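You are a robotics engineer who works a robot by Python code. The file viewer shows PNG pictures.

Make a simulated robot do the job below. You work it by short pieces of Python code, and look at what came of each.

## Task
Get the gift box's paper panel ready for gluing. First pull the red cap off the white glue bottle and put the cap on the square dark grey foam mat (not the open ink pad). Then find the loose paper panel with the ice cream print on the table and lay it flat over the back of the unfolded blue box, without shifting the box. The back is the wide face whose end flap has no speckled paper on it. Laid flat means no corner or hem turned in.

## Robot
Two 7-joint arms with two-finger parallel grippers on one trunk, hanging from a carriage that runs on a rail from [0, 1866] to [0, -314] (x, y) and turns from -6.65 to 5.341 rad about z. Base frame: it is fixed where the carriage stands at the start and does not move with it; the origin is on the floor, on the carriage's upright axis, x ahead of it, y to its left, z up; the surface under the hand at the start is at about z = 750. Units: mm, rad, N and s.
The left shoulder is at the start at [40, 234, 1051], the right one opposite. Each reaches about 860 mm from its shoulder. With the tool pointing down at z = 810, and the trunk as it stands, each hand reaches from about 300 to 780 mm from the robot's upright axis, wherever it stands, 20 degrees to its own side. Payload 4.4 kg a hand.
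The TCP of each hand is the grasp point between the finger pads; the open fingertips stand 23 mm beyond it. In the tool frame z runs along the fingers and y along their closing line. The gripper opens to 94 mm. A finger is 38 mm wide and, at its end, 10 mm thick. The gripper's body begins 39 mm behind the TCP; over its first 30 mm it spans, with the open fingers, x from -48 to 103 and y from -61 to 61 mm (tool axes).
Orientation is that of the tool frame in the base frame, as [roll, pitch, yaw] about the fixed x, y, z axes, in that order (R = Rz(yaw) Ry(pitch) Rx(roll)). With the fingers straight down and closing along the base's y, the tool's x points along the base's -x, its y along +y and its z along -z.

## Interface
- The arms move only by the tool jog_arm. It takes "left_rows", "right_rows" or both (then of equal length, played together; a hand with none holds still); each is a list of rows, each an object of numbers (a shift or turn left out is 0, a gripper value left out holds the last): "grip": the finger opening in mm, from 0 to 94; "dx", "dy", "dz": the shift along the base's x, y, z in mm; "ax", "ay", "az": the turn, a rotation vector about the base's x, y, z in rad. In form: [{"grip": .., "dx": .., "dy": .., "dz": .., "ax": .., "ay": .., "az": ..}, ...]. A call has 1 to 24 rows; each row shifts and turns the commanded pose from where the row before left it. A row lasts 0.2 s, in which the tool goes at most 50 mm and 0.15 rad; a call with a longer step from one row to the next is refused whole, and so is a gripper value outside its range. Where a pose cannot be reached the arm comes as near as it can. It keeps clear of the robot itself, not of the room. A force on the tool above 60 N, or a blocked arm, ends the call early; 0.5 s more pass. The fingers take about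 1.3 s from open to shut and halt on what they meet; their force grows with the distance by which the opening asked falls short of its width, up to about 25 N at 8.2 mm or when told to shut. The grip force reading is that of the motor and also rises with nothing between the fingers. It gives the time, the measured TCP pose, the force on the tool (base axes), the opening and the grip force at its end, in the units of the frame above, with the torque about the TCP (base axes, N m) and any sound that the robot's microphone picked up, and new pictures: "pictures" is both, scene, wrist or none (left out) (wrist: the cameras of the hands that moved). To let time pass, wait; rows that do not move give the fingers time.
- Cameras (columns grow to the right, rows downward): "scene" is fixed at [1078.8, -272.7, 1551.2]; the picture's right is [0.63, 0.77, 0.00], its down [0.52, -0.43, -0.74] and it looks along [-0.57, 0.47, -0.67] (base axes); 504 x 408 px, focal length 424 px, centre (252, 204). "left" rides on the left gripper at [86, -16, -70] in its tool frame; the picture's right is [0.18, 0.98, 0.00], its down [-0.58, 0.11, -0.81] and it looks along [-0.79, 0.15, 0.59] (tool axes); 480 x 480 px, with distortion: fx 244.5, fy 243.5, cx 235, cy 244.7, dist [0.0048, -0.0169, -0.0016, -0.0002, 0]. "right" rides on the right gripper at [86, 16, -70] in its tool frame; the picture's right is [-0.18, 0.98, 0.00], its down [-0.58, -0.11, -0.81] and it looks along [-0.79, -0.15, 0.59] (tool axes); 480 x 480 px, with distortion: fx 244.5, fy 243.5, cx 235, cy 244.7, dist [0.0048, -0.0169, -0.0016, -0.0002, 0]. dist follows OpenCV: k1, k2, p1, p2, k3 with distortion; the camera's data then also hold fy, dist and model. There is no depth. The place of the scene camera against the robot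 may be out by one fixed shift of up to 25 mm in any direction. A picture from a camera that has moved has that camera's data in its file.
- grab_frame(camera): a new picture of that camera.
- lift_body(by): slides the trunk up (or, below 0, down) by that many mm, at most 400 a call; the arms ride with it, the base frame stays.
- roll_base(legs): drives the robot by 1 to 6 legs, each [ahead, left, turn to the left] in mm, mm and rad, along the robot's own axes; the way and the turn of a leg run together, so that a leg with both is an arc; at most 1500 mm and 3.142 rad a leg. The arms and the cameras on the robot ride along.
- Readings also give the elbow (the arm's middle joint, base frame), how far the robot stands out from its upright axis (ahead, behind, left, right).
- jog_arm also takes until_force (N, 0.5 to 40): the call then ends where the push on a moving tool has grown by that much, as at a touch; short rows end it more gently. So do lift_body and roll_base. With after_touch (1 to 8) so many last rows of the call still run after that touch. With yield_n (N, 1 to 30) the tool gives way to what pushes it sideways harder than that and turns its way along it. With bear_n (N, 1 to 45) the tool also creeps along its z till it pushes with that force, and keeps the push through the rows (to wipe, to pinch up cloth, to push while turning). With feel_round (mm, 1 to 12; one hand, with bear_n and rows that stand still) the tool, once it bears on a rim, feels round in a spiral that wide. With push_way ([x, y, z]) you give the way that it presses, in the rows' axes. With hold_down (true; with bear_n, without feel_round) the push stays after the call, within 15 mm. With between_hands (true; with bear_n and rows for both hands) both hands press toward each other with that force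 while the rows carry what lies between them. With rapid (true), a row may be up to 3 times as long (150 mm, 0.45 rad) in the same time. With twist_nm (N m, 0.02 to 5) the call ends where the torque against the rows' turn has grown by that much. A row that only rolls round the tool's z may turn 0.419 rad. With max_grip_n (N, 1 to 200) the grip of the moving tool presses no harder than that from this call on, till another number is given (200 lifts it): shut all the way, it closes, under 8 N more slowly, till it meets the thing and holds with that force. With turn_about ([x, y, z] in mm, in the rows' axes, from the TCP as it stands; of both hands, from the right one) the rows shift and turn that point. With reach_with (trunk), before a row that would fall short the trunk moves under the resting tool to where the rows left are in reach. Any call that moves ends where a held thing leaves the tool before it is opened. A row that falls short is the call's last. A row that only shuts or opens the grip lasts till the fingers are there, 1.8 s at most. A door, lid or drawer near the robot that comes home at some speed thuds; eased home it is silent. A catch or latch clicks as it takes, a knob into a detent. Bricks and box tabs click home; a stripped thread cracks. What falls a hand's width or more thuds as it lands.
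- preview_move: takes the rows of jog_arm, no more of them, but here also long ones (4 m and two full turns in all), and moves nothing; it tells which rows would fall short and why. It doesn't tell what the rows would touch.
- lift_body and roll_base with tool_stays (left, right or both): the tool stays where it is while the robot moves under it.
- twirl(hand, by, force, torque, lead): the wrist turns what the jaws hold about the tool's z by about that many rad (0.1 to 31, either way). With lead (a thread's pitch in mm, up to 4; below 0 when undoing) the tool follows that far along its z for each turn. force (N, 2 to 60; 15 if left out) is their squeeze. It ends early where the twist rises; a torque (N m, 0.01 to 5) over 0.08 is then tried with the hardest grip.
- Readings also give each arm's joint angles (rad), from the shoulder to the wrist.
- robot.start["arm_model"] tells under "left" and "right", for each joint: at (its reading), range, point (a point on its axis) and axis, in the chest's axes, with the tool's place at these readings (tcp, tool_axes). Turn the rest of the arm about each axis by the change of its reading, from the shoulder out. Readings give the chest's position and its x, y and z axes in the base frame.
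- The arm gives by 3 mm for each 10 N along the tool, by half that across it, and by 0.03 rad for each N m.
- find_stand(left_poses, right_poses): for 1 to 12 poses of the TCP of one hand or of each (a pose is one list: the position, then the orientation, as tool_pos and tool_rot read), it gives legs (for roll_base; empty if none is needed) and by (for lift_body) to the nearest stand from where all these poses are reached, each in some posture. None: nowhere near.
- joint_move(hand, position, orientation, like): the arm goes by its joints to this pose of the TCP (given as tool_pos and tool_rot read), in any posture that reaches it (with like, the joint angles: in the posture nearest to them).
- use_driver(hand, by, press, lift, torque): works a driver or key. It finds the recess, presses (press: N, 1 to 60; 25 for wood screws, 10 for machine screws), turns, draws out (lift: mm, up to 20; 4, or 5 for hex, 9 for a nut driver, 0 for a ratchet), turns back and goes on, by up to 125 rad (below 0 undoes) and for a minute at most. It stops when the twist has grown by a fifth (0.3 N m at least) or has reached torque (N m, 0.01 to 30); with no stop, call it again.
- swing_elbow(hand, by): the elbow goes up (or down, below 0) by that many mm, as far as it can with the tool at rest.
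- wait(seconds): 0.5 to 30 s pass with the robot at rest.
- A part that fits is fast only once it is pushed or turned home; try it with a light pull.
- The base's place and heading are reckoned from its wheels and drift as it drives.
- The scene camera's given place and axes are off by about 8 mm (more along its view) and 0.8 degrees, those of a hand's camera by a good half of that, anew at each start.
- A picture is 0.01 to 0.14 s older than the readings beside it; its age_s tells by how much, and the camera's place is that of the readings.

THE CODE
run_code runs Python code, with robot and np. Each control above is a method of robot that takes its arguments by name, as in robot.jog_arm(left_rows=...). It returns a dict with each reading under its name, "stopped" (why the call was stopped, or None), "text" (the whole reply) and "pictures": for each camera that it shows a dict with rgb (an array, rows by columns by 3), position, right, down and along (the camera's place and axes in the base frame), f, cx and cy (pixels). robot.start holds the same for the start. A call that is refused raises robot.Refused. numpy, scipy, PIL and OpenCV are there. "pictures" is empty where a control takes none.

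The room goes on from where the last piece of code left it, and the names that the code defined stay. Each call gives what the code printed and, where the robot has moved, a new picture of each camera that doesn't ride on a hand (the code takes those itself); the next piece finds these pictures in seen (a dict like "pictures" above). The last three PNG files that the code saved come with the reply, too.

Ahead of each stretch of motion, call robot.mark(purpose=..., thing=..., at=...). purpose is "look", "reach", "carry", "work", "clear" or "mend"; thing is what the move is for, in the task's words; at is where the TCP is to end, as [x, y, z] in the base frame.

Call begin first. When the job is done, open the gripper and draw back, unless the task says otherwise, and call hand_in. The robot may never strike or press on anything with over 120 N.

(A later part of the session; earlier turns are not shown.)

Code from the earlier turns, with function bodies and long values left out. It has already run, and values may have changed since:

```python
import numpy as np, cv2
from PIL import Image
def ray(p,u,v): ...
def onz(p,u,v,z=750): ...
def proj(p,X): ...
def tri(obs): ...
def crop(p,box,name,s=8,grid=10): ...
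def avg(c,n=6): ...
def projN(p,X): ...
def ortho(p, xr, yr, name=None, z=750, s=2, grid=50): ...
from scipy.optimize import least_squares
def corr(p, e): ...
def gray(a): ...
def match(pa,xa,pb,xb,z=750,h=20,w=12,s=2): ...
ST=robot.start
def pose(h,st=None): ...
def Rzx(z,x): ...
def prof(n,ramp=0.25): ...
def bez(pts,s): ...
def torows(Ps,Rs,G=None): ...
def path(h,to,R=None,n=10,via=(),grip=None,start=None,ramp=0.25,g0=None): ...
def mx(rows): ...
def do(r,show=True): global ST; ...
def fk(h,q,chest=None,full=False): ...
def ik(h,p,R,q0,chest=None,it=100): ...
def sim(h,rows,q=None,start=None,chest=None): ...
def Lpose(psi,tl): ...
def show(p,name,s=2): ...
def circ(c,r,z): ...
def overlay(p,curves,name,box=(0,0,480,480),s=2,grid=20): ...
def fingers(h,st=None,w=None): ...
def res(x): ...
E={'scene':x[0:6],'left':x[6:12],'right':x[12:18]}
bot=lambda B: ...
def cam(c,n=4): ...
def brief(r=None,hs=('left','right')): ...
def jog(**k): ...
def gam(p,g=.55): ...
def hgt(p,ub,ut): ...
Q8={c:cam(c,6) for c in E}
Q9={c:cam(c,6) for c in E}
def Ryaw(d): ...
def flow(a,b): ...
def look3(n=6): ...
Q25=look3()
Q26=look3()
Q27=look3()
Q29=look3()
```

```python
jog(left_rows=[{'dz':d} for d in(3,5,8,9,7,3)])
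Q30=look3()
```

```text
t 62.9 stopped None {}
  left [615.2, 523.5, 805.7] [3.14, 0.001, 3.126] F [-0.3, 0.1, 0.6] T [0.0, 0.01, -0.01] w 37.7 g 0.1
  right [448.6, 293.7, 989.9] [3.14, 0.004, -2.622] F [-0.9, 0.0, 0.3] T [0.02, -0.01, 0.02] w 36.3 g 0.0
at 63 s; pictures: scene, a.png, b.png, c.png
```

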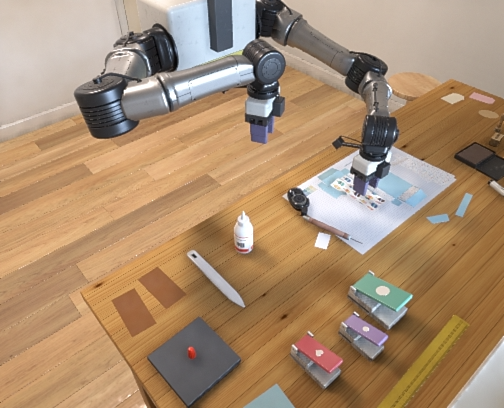

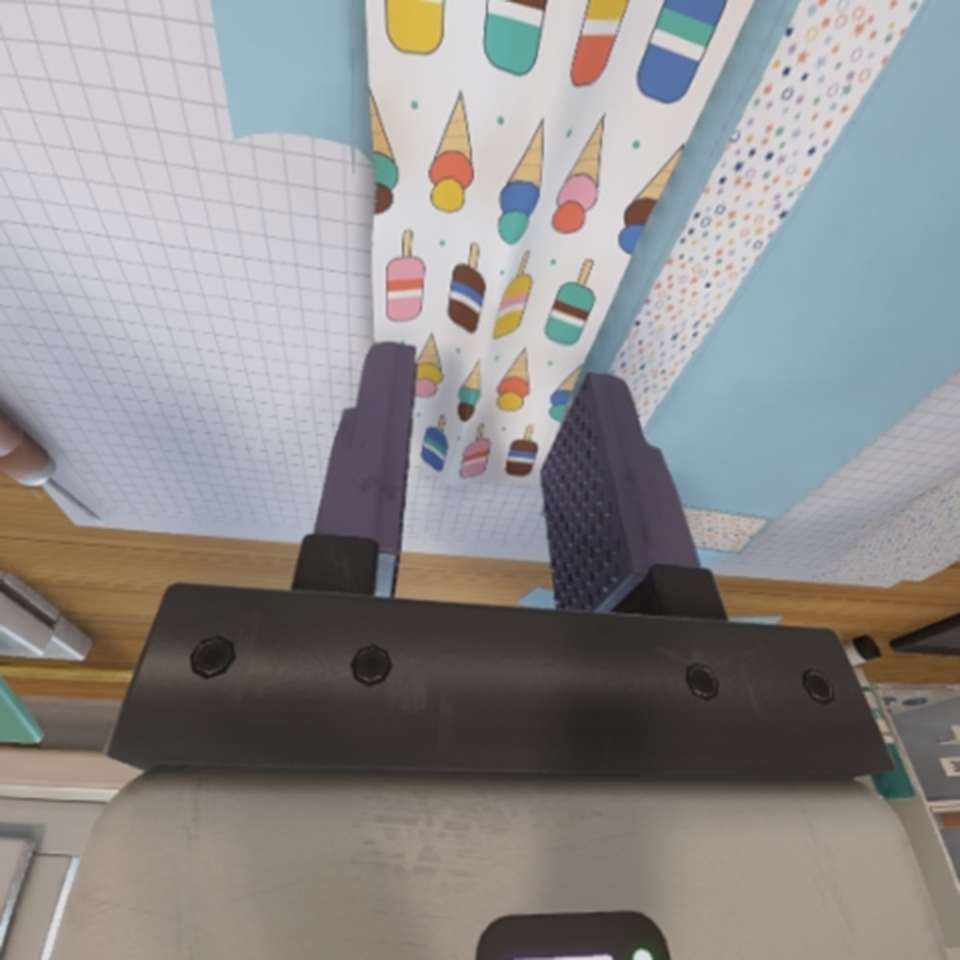

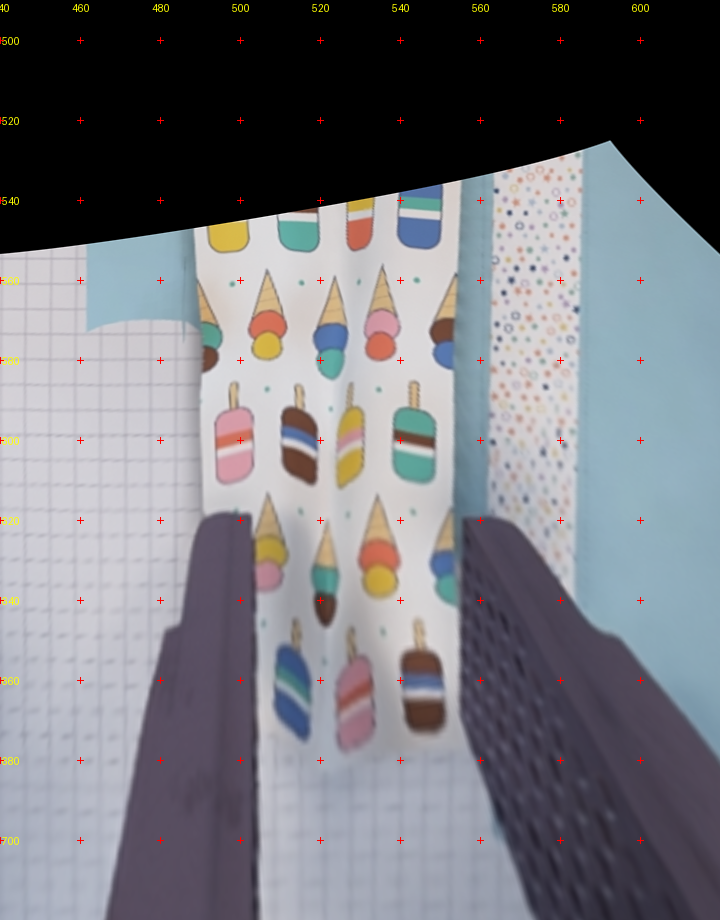

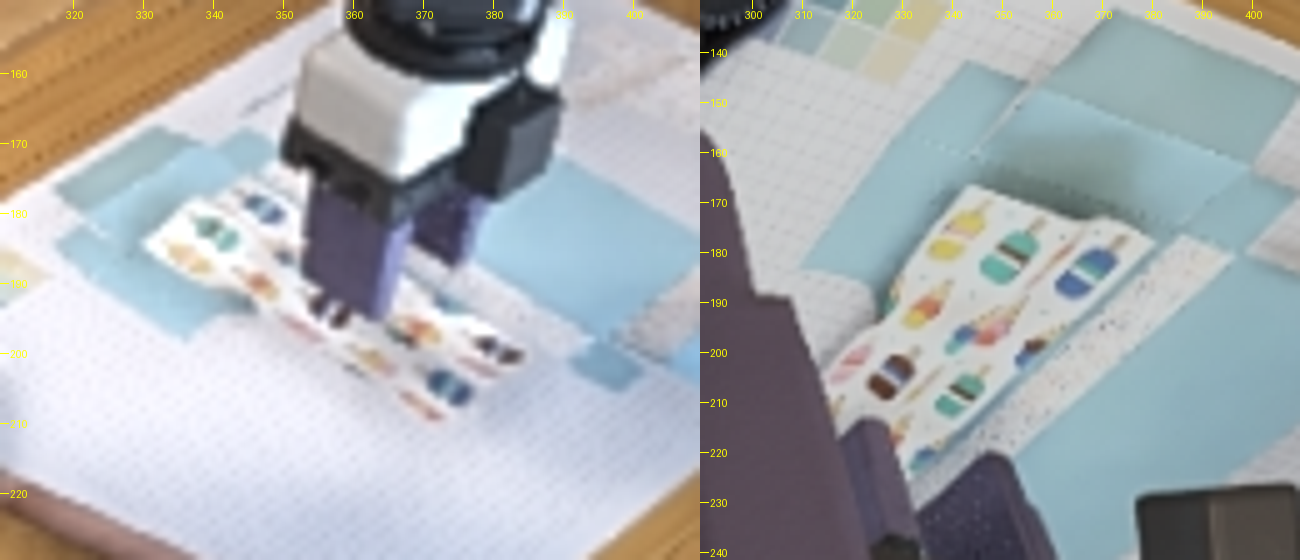

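```python
do(robot.wait(seconds=1.5),False);brief()
Q31=look3()
```

```text
t 64.4 stopped None {'left_mean force': [-0.13, -0.09, 0.11], 'right_mean force': [-0.16, -0.16, 0.07]}
  left [615.3, 523.8, 805.8] [3.14, 0.001, 3.126] F [0.0, 0.4, -0.8] T [0.0, 0.03, -0.01] w 37.7 g 0.2
  right [448.6, 293.9, 989.8] [3.14, 0.004, -2.622] F [-0.2, 0.6, 0.3] T [0.02, -0.01, 0.0] w 36.3 g 0.1
at 64 s; pictures: scene, a.png, b.png, c.png
```

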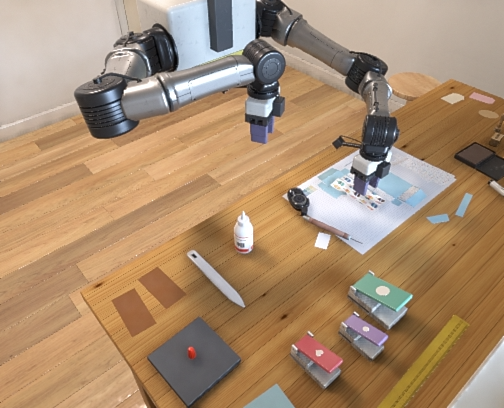

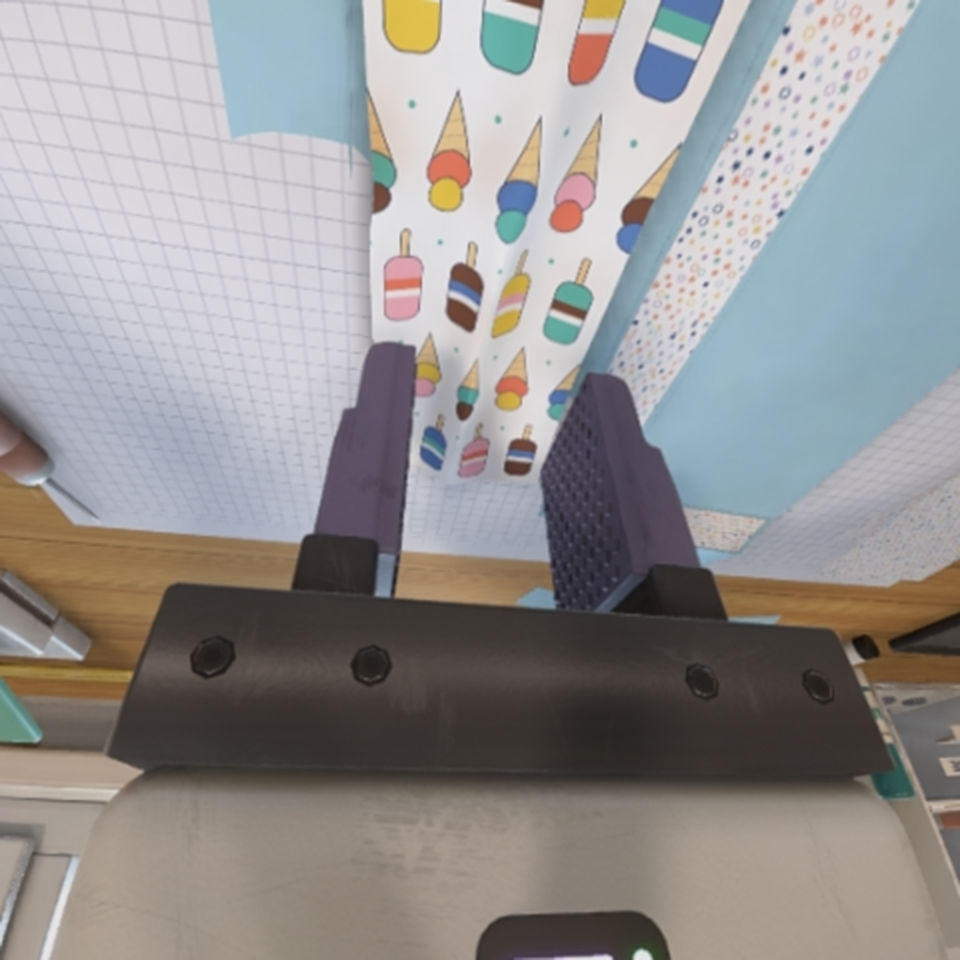

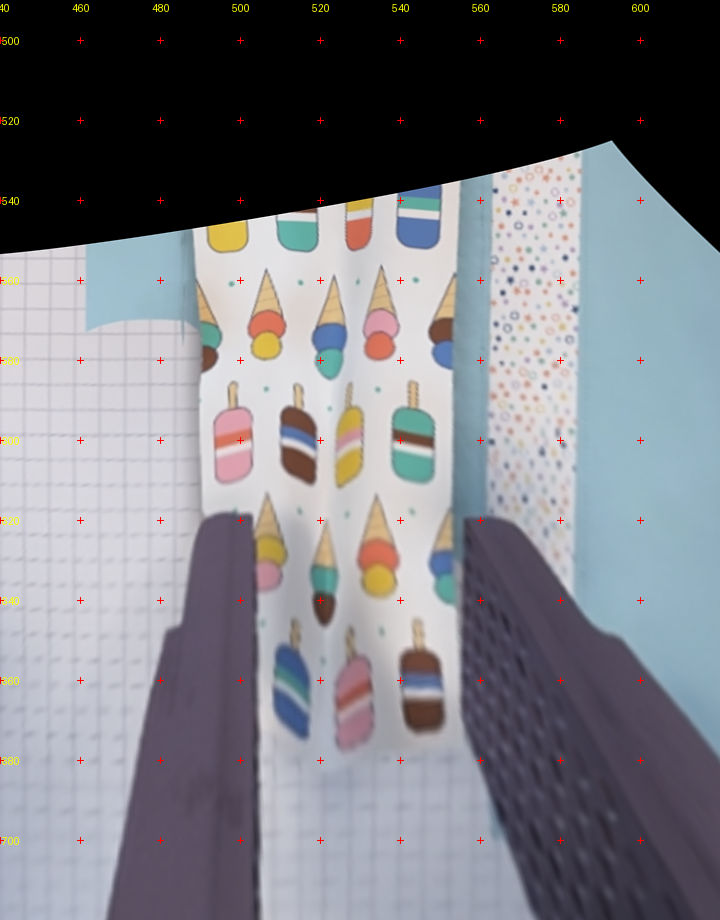

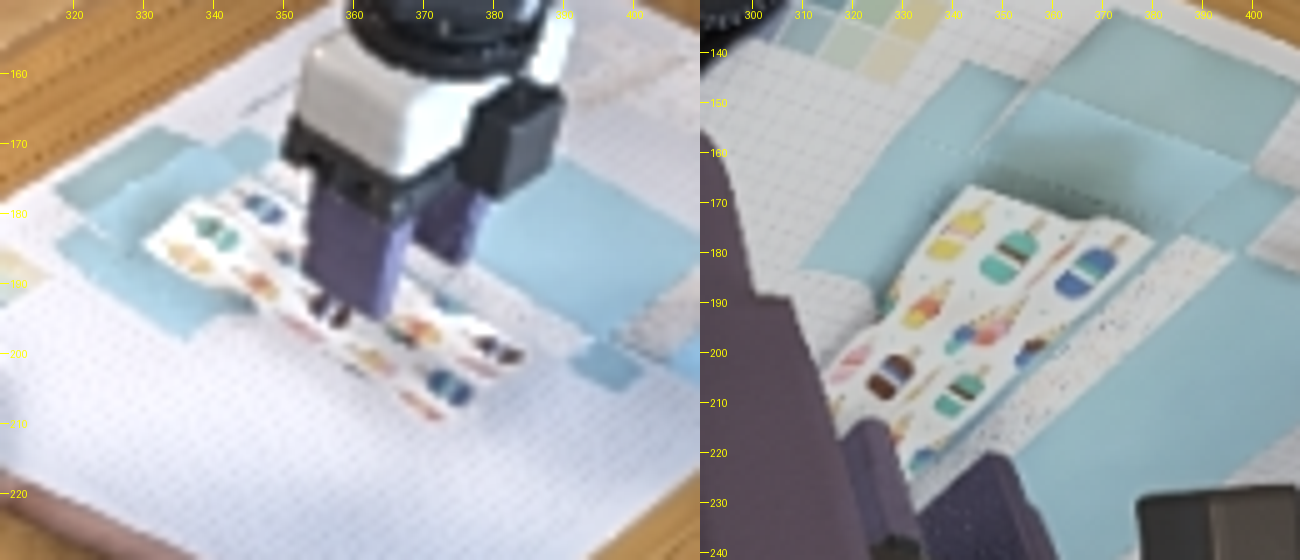

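```python
Q32={c:cam(c,12) for c in E}
def shift(a,b,u,h=5):
    A=cv2.GaussianBlur(a.astype(np.float32),(0,0),.8);Bq=cv2.GaussianBlur(b.astype(np.float32),(0,0),.8)
    def ch(I):return np.log(I[...,2]+5)-np.log(I[...,0]+5)
    A=ch(A);Bq=ch(Bq);t=cv2.getRectSubPix(A,(2*h+1,2*h+1),(float(u[0]),float(u[1]))).ravel()
    from scipy.ndimage import map_coordinates
    gy,gx=np.mgrid[-h:h+1,-h:h+1]
    def r(x):return map_coordinates(Bq.astype(float),[gy.ravel()+u[1]+x[1],gx.ravel()+u[0]+x[0]],order=3)*x[2]+x[3]-t
    return least_squares(r,[0,0,1,0]).x[:2].round(2)
for nm,u in dict(flapA=(318,177),flapB=(333,168),side=(318,185),frontfar=(424,196),frontfar2=(413,206),dust=(398,205),sheet1=(362,253),sheet2=(283,196),sheet4=(455,179),scrap=(433,222),white=(315,246),bottle=(243,246),pen=(346,236)).items():
    print(nm,'start->now',shift(Q9['scene']['rgb'],Q32['scene']['rgb'],u),' Q26->now',shift(Q26['scene']['rgb'],Q32['scene']['rgb'],u))
crop(Q32['left'],(150,0,400,270),'a.png',4)
crop(Q32['right'],(295,125,440,260),'b.png',7)
crop(Q32['scene'],(310,150,430,235),'c.png',9)
```

```text
flapA start->now [-0.11  0.02]  Q26->now [-0.12  0.04]
flapB start->now [-0.07  0.02]  Q26->now [ 0.2  -0.14]
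side start->now [-0.06  0.11]  Q26->now [-0.07 -0.02]
frontfar start->now [ 0.37 -0.55]  Q26->now [0.02 0.04]
frontfar2 start->now [-0.09 -0.16]  Q26->now [-0.06 -0.02]
dust start->now [ 0.06 -0.12]  Q26->now [ 0.01 -0.16]
sheet1 start->now [-0.05 -0.01]  Q26->now [-0.04 -0.01]
sheet2 start->now [ 0.   -0.01]  Q26->now [0.01 0.01]
sheet4 start->now [-0.08 -0.02]  Q26->now [-0.06 -0.04]
scrap start->now [-0.07 -0.06]  Q26->now [-0.02  0.01]
white start->now [-0.01  0.  ]  Q26->now [0. 0.]
bottle start->now [-0.01  0.  ]  Q26->now [-0.01 -0.  ]
pen start->now [0.04 0.11]  Q26->now [0.03 0.04]
at 64 s; pictures: a.png, b.png, c.png
```

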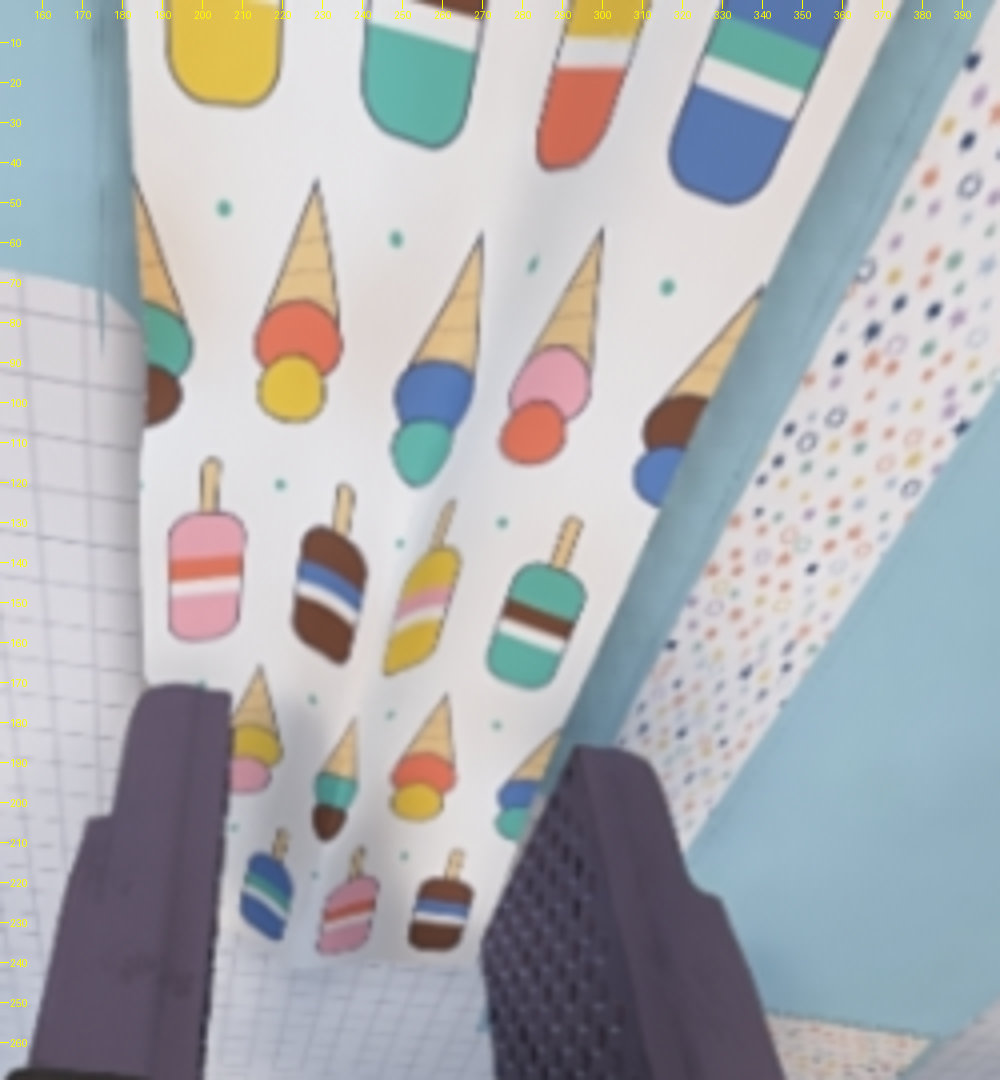

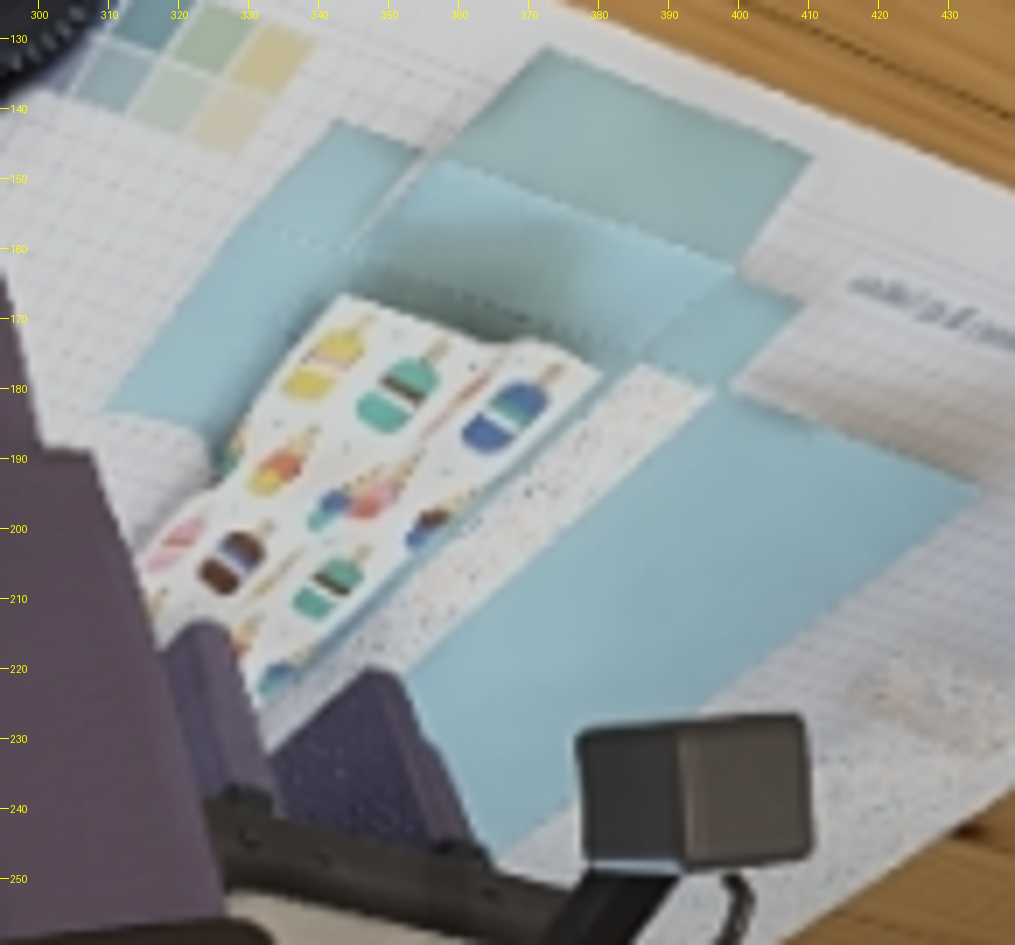

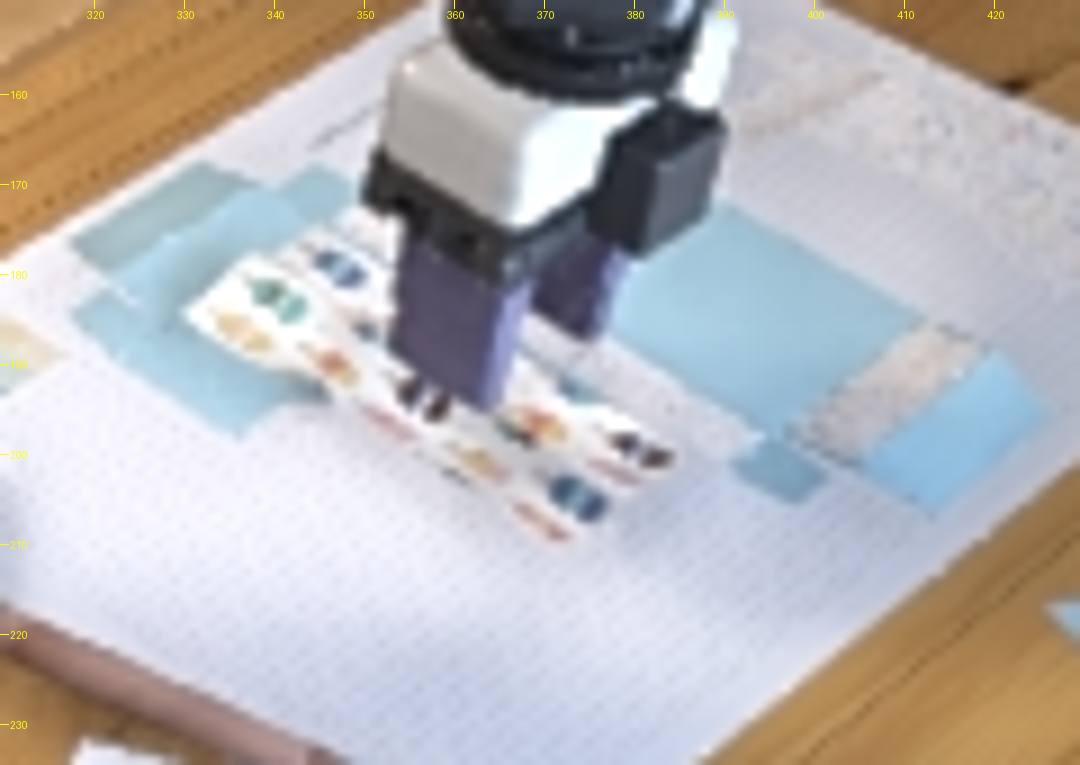

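```python
from scipy.ndimage import map_coordinates
import scipy.sparse as sp
# flat template of the panel, from the picture taken before the pick-up
c00,c01,c11,c10=[np.array(a) for a in[(456.7,937),(453.2,1006.7),(606,1013.7),(608.5,943.5)]]
W_,L_=69.5,151
us=np.arange(1.5,W_-1,1.5);vs=np.arange(1.5,L_-1,1.5);U,V=np.meshgrid(us,vs);a=(U/W_).ravel()[:,None];b=(V/L_).ravel()[:,None]
XY=(1-a)*(1-b)*c00+a*(1-b)*c01+a*b*c11+(1-a)*b*c10
def samp(img,uv):return np.stack([map_coordinates(img[...,k],[uv[:,1],uv[:,0]],order=1,mode='nearest') for k in range(3)],1)
TP=samp(Q9['left']['rgb'].astype(float),projN(Q9['left'],np.c_[XY,np.full(len(XY),750)]));TP/=np.percentile(TP,75,axis=0)
def align(p,ref,pts,h=10):
    d=[]
    for X in pts:
        _,_,m,X2=match(ref,X,p,X,z=750.5,h=h,w=10,s=4)
        if m>.8:d.append(np.array(X2)-X)
    d=np.median(d,0);q=dict(p);q['position']=p['position']-np.r_[d,0];return q,d
ref=Q8['left']
Ra,d1=align(Q32['right'],ref,[(523,575),(498,465),(497,447)]);Sa,d2=align(Q32['scene'],ref,[(498,465),(497,447),(692,572)]);print(d1,d2)
La=Q32['left']
for nm,o in dict(corner=[(Ra,343.5,166.5),(Sa,330,184.3)],apex=[(Ra,364.5,173.7),(Sa,337,178)],
  yellowscoop=[(La,222.3,96.5),(Ra,332.5,193.3)],greenscoop=[(La,254.5,112),(Ra,340,198.5)],bluescoop=[(La,258.5,97.5),(Ra,342.3,196.3),(Sa,353.3,187)],
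  brown=[(La,231.5,148),(Ra,327.7,205)],green=[(La,283.5,155.5),(Ra,341.5,208.5)],pink=[(La,200.5,143),(Ra,319.5,202.3),(Sa,353,196.5)],
  farblue=[(La,216,223),(Sa,373.5,205)],farbrown=[(La,259.5,227.5),(Sa,380.5,199.5)],bluepop=[(La,334,21),(Ra,366.5,184.5),(Sa,347,179.3)],ypop=[(La,205,25.5),(Ra,337,181.3)]).items():print(nm,tri(o))
```

```text
[2.5  0.25] [ 4.875 -2.375]
corner (array([525. , 488.5, 757.8]), [0.4, 0.4])
apex (array([522.5, 521.1, 762.3]), [0.3, 0.3])
yellowscoop (array([573.6, 506.3, 756.4]), [0.2, 0.2])
greenscoop (array([575.2, 520.4, 761.8]), [0.2, 0.2])
bluescoop (array([573.8, 524.9, 757.4]), [4.1, 0.7, 4.6])
brown (array([596.2, 513.6, 758.2]), [0.3, 0.3])
green (array([595.2, 540.2, 759. ]), [0.1, 0.1])
pink (array([598.3, 499.2, 755. ]), [1.2, 0.3, 1.1])
farblue (array([657.1, 513.1, 755.4]), [1.1, 1.1])
farbrown (array([656.5, 544.5, 756. ]), [1.3, 1.3])
bluepop (array([541.6, 542.4, 757.4]), [1.6, 1.5, 0.5])
ypop (array([551.3, 497.4, 756.3]), [0.4, 0.4])
at 64 s; pictures: none, as the robot has not moved
```

```python
from scipy.sparse.linalg import spsolve
import itertools
NU,NV=9,17
gu=np.linspace(0,W_,NU);gv=np.linspace(0,L_,NV)
def interpM(u,v):
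    fu=u/W_*(NU-1);fv=v/L_*(NV-1);iu=np.minimum(fu.astype(int),NU-2);iv=np.minimum(fv.astype(int),NV-2);a=fu-iu;b=fv-iv;n=len(u);r=np.arange(n)
    return sp.csr_matrix((np.r_[(1-a)*(1-b),a*(1-b),(1-a)*b,a*b],(np.r_[r,r,r,r],np.r_[iv*NU+iu,iv*NU+iu+1,(iv+1)*NU+iu,(iv+1)*NU+iu+1])),shape=(n,NU*NV))
IM=interpM(U.ravel(),V.ravel())
def handmask(p,st,own=None):
    m=np.zeros(p['rgb'].shape[:2],np.uint8)
    for h in('left','right'):
        t,R=pose(h,st);w=st[h+'_gripper_width']/2
        bx=[((-20,20),(s*(w-.5),s*(w+16)),(-39,24)) for s in(-1,1)]
        if h!=own:bx+=[((-30,30),(-56,56),(-100,-38)),((-50,0),(-20,20),(-85,-38)),((75,112),(-34,2),(-95,-58)),((-45,45),(-45,45),(-200,-100))]
        for b in bx:
            uv=projN(p,t+R.apply(list(itertools.product(*b))));uv=uv[uv[:,0]>-90]
            if len(uv)>2:cv2.fillConvexPoly(m,cv2.convexHull(uv.astype(np.int32)),1)
    if own:m[285:]=1
    return cv2.dilate(m,np.ones((3,3)))
idx=np.arange(NU*NV).reshape(NV,NU);GU,GV=np.meshgrid(gu,gv);flat=np.c_[GU.ravel(),GV.ravel()]
ed=np.concatenate([np.c_[a.ravel(),b.ravel()] for a,b in[(idx[:,:-1],idx[:,1:]),(idx[:-1],idx[1:]),(idx[:-1,:-1],idx[1:,1:]),(idx[:-1,1:],idx[1:,:-1])]]);L0=np.linalg.norm(flat[ed[:,0]]-flat[ed[:,1]],axis=1)
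def D2(a,b,c,w):
    n=a.size;r=np.arange(n);return sp.csr_matrix((np.r_[np.full(n,w),np.full(n,-2*w),np.full(n,w)],(np.r_[r,r,r],np.r_[a.ravel(),b.ravel(),c.ravel()])),shape=(n,NU*NV))
SM=sp.kron(sp.vstack([D2(idx[:,:-2],idx[:,1:-1],idx[:,2:],.05),D2(idx[:-2],idx[1:-1],idx[2:],.2)]),sp.eye(3)).tocsr()
def fit(views,X):
    X=X.copy()
    for sg in(3,2,1.2,.8):
        T=cv2.GaussianBlur(TP.reshape(len(vs),len(us),3),(0,0),sg/1.5).reshape(-1,3)
        ims=[cv2.GaussianBlur(p['rgb'].astype(float),(0,0),max(.3,sg*k)) for p,m,k,w in views]
        for it in range(8):
            Y=IM@X;Js=[];rs=[]
            for (p,m,k,w),I in zip(views,ims):
                uv=projN(p,Y);H,Wd=m.shape
                ok=(uv[:,0]>2)&(uv[:,0]<Wd-3)&(uv[:,1]>2)&(uv[:,1]<H-3);ok[ok]&=m[uv[ok,1].round().astype(int),uv[ok,0].round().astype(int)]==0
                if ok.sum()<100:continue
                c=samp(I,uv[ok]);t=T[ok]
                if k<.5:t=cv2.GaussianBlur(T.reshape(len(vs),len(us),3),(0,0),1.1).reshape(-1,3)[ok]
                A=np.c_[t,np.ones(len(t))];pred=A@np.linalg.lstsq(A,c,rcond=None)[0];sc=pred.std()*4
                r=(c-pred)/sc;Pm=np.eye(3)-.6/3
                G=np.stack([(samp(I,projN(p,Y[ok]+e*.3))-samp(I,projN(p,Y[ok]-e*.3)))/.6/sc for e in np.eye(3)],2)
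                r=r@Pm;G=np.einsum('ab,nbk->nak',Pm,G);ww=w/np.sqrt(1+(r**2).sum(1)/.15**2)
                K=sp.kron(IM[ok],sp.eye(3));n=ok.sum()
                Js.append(sp.bsr_matrix((G*ww[:,None,None],np.arange(n),np.arange(n+1)))@K);rs.append((r*ww[:,None]).ravel())
            d=X[ed[:,0]]-X[ed[:,1]];l=np.linalg.norm(d,axis=1);d/=l[:,None];n=len(ed);r_=np.repeat(np.arange(n),3);wi=.3
            Js.append(wi*sp.csr_matrix((np.r_[d.ravel(),-d.ravel()],(np.r_[r_,r_],np.r_[(ed[:,:1]*3+np.arange(3)).ravel(),(ed[:,1:]*3+np.arange(3)).ravel()])),shape=(n,X.size)));rs.append(wi*(l-L0))
            Js.append(SM);rs.append(SM@X.ravel())
            J=sp.vstack(Js).tocsr();r=np.concatenate(rs)
            X-=spsolve((J.T@J+.01*sp.eye(X.size)).tocsc(),J.T@r).reshape(-1,3)
    return X
def shape(Q,st,X0,name='a.png'):
    Ra,d1=align(Q['right'],ref,[(523,575),(498,465),(497,447)]);Sa=dict(Q['scene']);Sa['position']=Sa['position']-np.r_[d2,0];La=Q['left']
    X=fit([(La,handmask(La,st,'left'),1.6,1),(Ra,handmask(Ra,st,'right'),.6,1),(Sa,handmask(Sa,st),.3,1)],X0)
    G=X.reshape(NV,NU,3)
    for i in range(0,NV,2):print(int(G[i,4,0]),'y',G[i,0,1].round(1),G[i,-1,1].round(1),'z',(G[i,:,2]-750).round(1))
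    cs=[G[i] for i in range(0,NV,4)]+[G[:,j] for j in(0,4,8)]
    overlay(La,cs,'o1.png',(120,0,440,300),2);overlay(Ra,cs,'o2.png',(290,140,400,260),5);overlay(Sa,cs,'o3.png',(320,160,400,235),8)
    im=Image.new('RGB',(1830,600))
    for f_,x_ in(('o1.png',0),('o2.png',640),('o3.png',1190)):im.paste(Image.open(f_),(x_,0))
    import os
    for f_ in('o1.png','o2.png','o3.png'):os.remove(f_)
    im.save(name);return X
X0=np.c_[522+GV.ravel(),521+(GU.ravel()-W_/2)*.91,755+np.maximum(0,6-np.abs(GU.ravel()-W_/2)*.4)]
X32=shape(Q32,ST,X0)
```

```text
522 y 488.4 554.0 z [ 5.9  7.6 10.1 11.  13.   9.4  5.3  5.3  7.4]
541 y 488.6 552.4 z [ 5.8  6.1  8.3 10.4 15.1  9.7  5.   6.   9.3]
560 y 489.9 551.0 z [ 8.8  6.2  5.4 10.1 14.9  8.9  4.2  6.3  9.8]
578 y 491.2 550.3 z [10.6  6.1  3.3  8.4 14.4  8.9  4.   6.4 10.1]
596 y 490.6 550.1 z [ 8.6  5.3  2.6  5.9 12.8  6.3  3.9  6.3 10.1]
615 y 491.1 550.2 z [ 8.2  5.2  2.   5.1 11.4  5.2  3.6  6.4  8.7]
634 y 490.9 551.3 z [ 9.1  5.5  1.5  4.6 10.3  5.5  2.8  5.8  8.4]
653 y 489.6 552.5 z [ 9.2  6.7  3.5  4.9 10.9  7.7  5.3  5.1  8.9]
672 y 487.8 554.5 z [ 8.6  6.7  4.7  6.2 10.4  9.   7.7  6.2  9.4]
at 64 s; pictures: a.png
```

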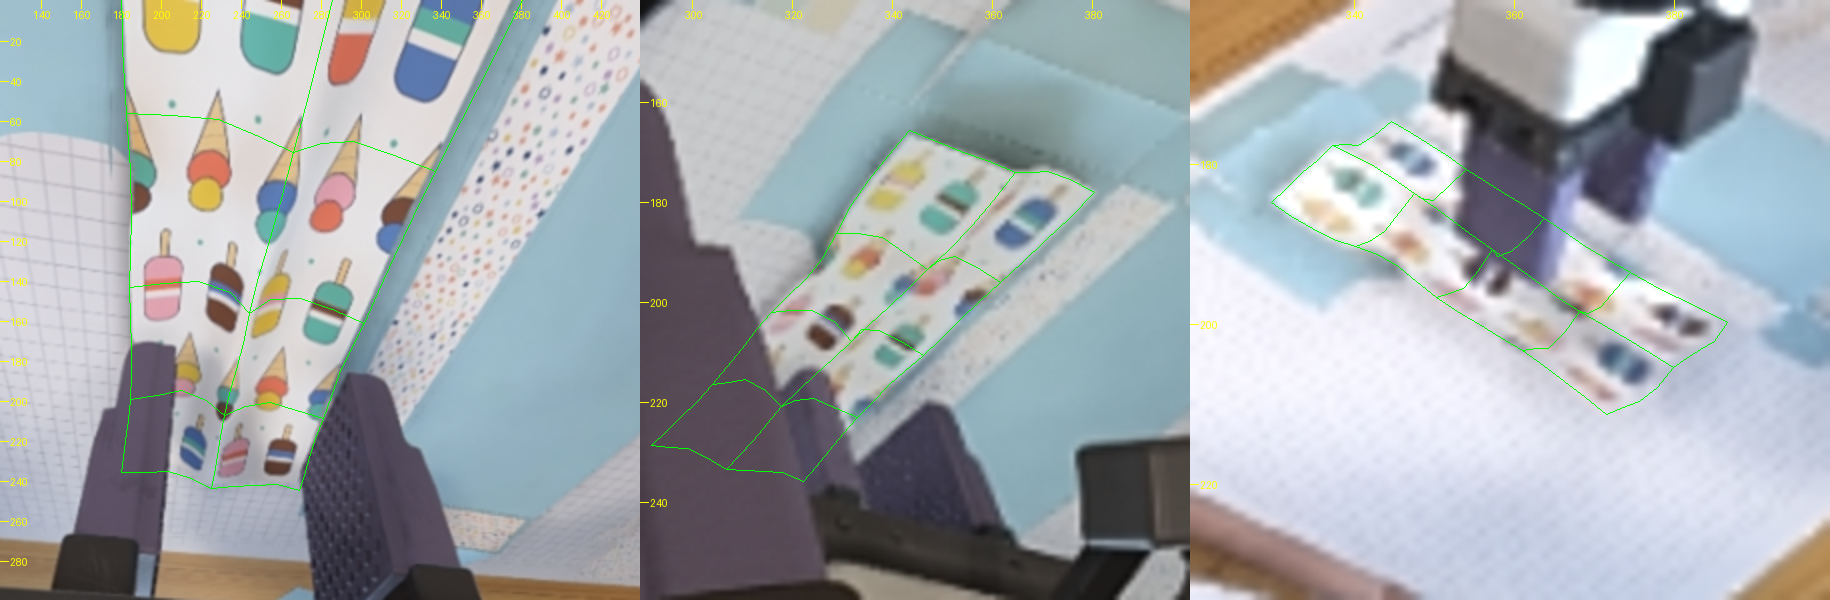

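```python
def mkst(p,r,w):
    s=dict(ST);s['left_tool_pos']=p;s['left_tool_rot']=r;s['left_gripper_width']=w;return s
def init(x0,yc,k,z0,h):return np.c_[x0+GV.ravel(),yc+(GU.ravel()-W_/2)*k,z0+np.maximum(0,h*(1-np.abs(GU.ravel()-W_/2)/17.4))]
print('Q25 pressed');X25=shape(Q25,mkst([602.3,522.9,774],[-3.138,.004,3.125],51.8),init(525,523.5,.93,752,6),'a.png')
print('Q26 free');X26=shape(Q26,mkst([600.9,525.9,787.3],[-3.139,.002,3.125],52.9),init(525,523.5,.88,752,10),'b.png')
print('Q29 pressed');X29=shape(Q29,mkst([617.8,522.5,773.7],[3.14,.001,3.126],37.2),init(524,524,.95,753,4),'c.png')
```

```text
Q25 pressed
524 y 489.1 557.7 z [-0.   0.7  2.3  1.3  2.   2.8  2.5  3.6  6.3]
542 y 489.4 556.9 z [0.5 2.  3.6 3.8 6.8 5.  2.7 3.2 5.1]
561 y 490.6 556.1 z [-1.1  1.5  2.9  6.1 10.2  6.5  3.1  2.4  2.6]
579 y 493.6 555.3 z [-6.1 -0.6  3.   6.8 10.9  7.2  2.7  0.8  0. ]
597 y 495.0 554.8 z [-7.8 -1.2  2.6  6.5 11.4  6.4  2.3  0.4 -1.3]
615 y 493.8 554.8 z [-4.  -1.1  2.   6.6 11.1  6.7  1.7  0.6 -0.7]
635 y 492.5 555.2 z [ 2.   0.6  1.6  6.7 10.7  6.1  1.7  1.4  1.3]
653 y 491.3 556.4 z [ 6.1  4.   3.4  6.6 11.   7.   3.9  3.1  4.2]
672 y 490.1 557.4 z [ 9.3  6.8  6.1  8.  10.8  9.1  6.4  5.1  6.4]
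Q26 free
522 y 491.1 554.8 z [-1.   3.7  8.1 10.1 11.3  8.2  4.4  4.9  8.4]
541 y 491.2 553.9 z [ 0.6  3.8  6.9  9.7 14.3  9.5  4.1  5.4  8.6]
559 y 492.3 552.9 z [ 4.1  3.8  5.  10.2 15.9 10.   4.2  4.9  7.5]
577 y 494.1 551.9 z [ 7.9  4.5  4.2 10.2 16.3 11.5  4.8  3.8  6.4]
596 y 494.6 552.0 z [ 8.   4.2  3.5 10.  16.5 10.   3.7  3.5  5.5]
615 y 495.0 551.8 z [ 6.9  3.6  2.9  9.1 16.  10.8  4.4  2.7  3.2]
634 y 494.2 552.3 z [ 5.8  3.5  2.6  8.8 15.1 12.7  5.2  2.4  2.5]
653 y 492.9 553.9 z [ 5.1  3.6  4.2  9.5 15.3 11.2  4.9  3.9  4.4]
672 y 491.5 555.4 z [ 4.9  3.5  5.2 10.3 14.9 11.   6.8  6.7  7.1]
Q29 pressed
526 y 491.7 559.1 z [ 4.4  5.3  6.2  6.3  7.6  7.7  6.3  8.4 13.4]
545 y 490.9 559.1 z [ 4.8  5.2  6.4  7.8  9.3  6.6  4.2  6.3 10.5]
563 y 491.9 559.2 z [7.1 4.3 4.2 7.7 9.3 5.4 2.7 4.2 5.8]
582 y 492.4 558.6 z [ 5.1  1.4  1.8  5.6  7.9  4.2  1.3 -0.6 -0.9]
599 y 491.8 557.3 z [-0.2 -1.8 -0.1  3.8  6.5  2.6 -0.7 -4.7 -6.4]
618 y 491.8 557.3 z [-2.4 -1.9 -0.   3.8  7.   3.2 -0.3 -3.7 -6.1]
636 y 491.3 558.0 z [-0.7  0.2  0.6  3.1  6.7  3.4  0.4 -0.4 -1.7]
655 y 490.4 558.0 z [2.7 2.3 0.9 3.  6.  3.6 1.2 2.4 3.1]
673 y 489.8 557.7 z [6.4 4.2 2.3 4.5 5.2 3.2 2.3 3.4 6.3]
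at 64 s; pictures: a.png, b.png, c.png
```

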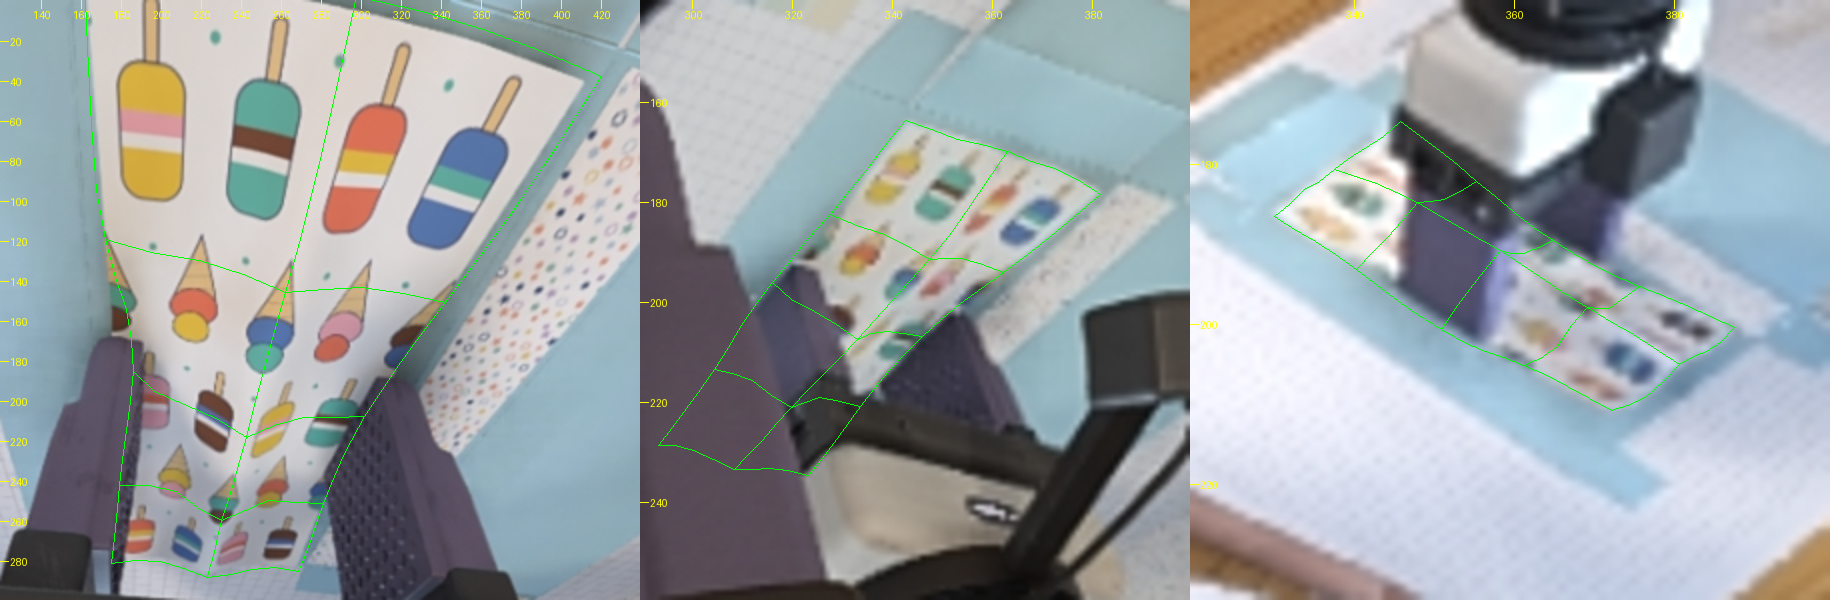

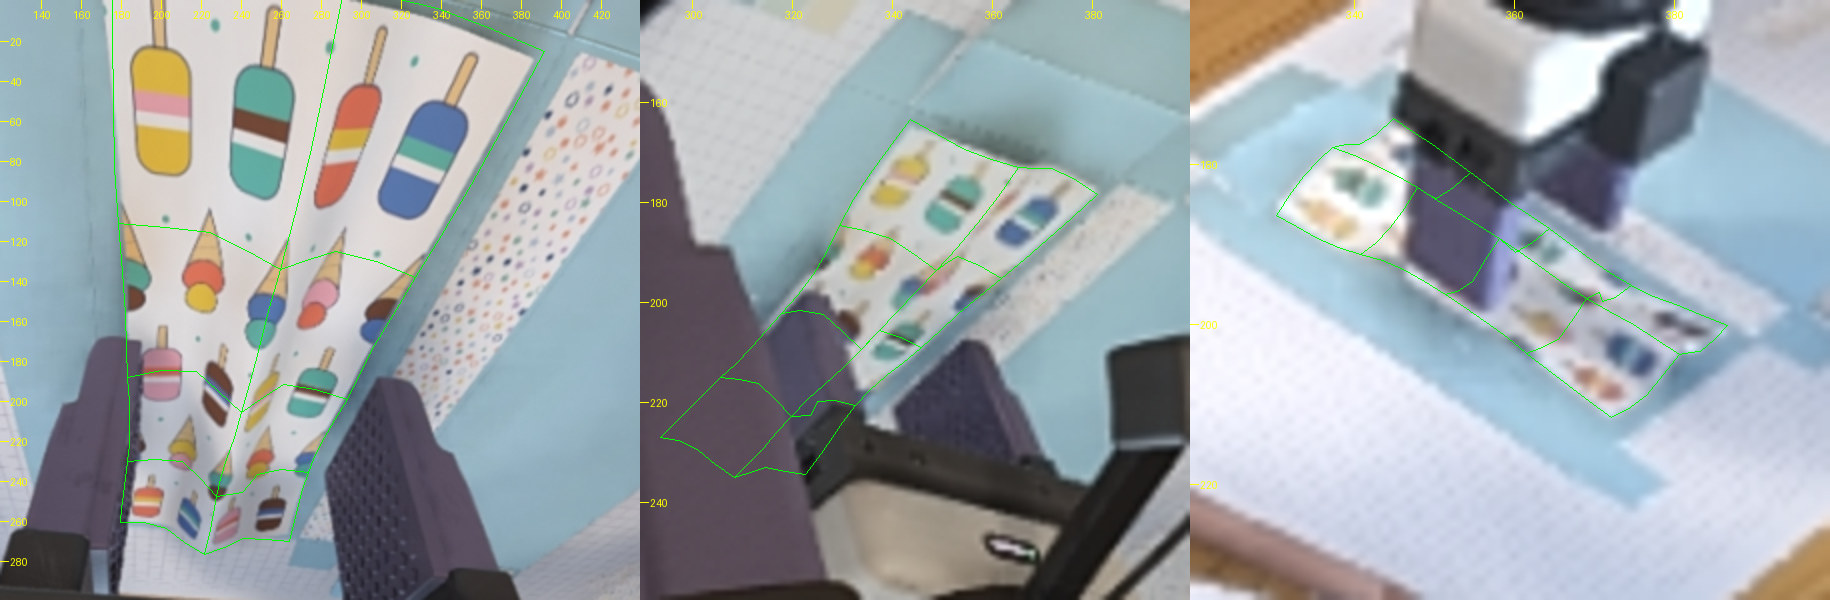

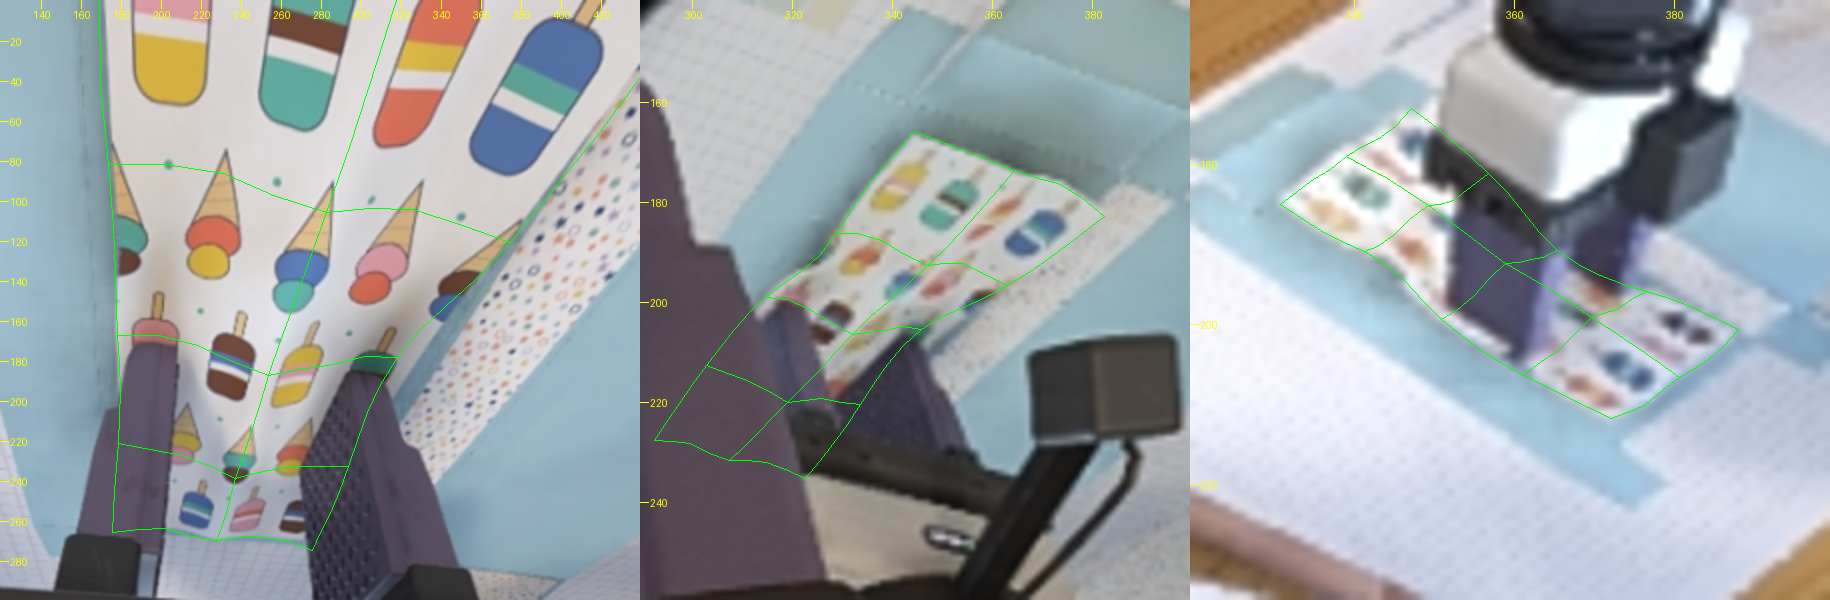

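```python
RX=Ryaw(-90.7)
tA=np.array([604,506.5,795.])
rl=path('left',tA,RX,13,via=[(606,508,806)],grip=54,ramp=.15)
print(mx(rl),robot.preview_move(left_rows=rl+[{'dz':-22}])['text'])
robot.mark(purpose='work',thing='paper panel with the ice cream print',at=[604,506.5,775])
jog(left_rows=rl)
Q33={c:cam(c,6) for c in E};show(Q33['left'],'b.png')
X33=shape(Q33,ST,X32)
ortho(Q33['left'],(490,720),(440,620),'c.png',s=4,grid=20,z=750.5)
```

```text
(np.float64(2.3), np.float64(0.142)) every row is in reach
t 67.2 stopped None {}
  left [604.9, 506.8, 792.6] [-3.141, -0.001, 1.559] F [0.3, -0.1, 0.1] T [-0.01, 0.0, -0.02] w 54.0 g 0.0
  right [448.6, 294.0, 989.7] [3.14, 0.004, -2.622] F [0.0, 0.1, -0.1] T [0.01, 0.0, 0.05] w 36.3 g 0.0
525 y 488.2 554.5 z [ 5.7  7.3  9.  10.8 12.6  8.4  4.   4.1  4.9]
544 y 489.1 553.7 z [ 5.1  4.1  6.3  8.2 12.6  7.   2.5  3.5  6.7]
563 y 490.9 552.8 z [ 6.4  3.5  2.9  6.8 10.8  4.1  1.8  4.3  6.9]
581 y 491.1 551.8 z [ 6.6  3.5  2.3  6.3 10.3  3.1  0.3  3.6  6.7]
599 y 491.0 551.4 z [ 6.5  3.9  2.6  5.6 10.8  3.4  0.3  3.7  7.3]
617 y 491.5 551.7 z [ 6.6  3.8  1.6  5.5 11.5  4.5  1.4  4.8  8.3]
636 y 491.4 552.7 z [ 7.6  4.6  1.6  5.8 11.8  7.   3.   6.   8.6]
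654 y 490.3 554.3 z [ 9.3  5.9  3.1  6.8 12.   9.3  6.   7.2  6.8]
673 y 488.6 555.4 z [ 9.6  6.6  4.8  7.5 11.2 11.3  9.3  8.9  6.2]
at 67 s; pictures: scene, b.png, a.png, c.png
```

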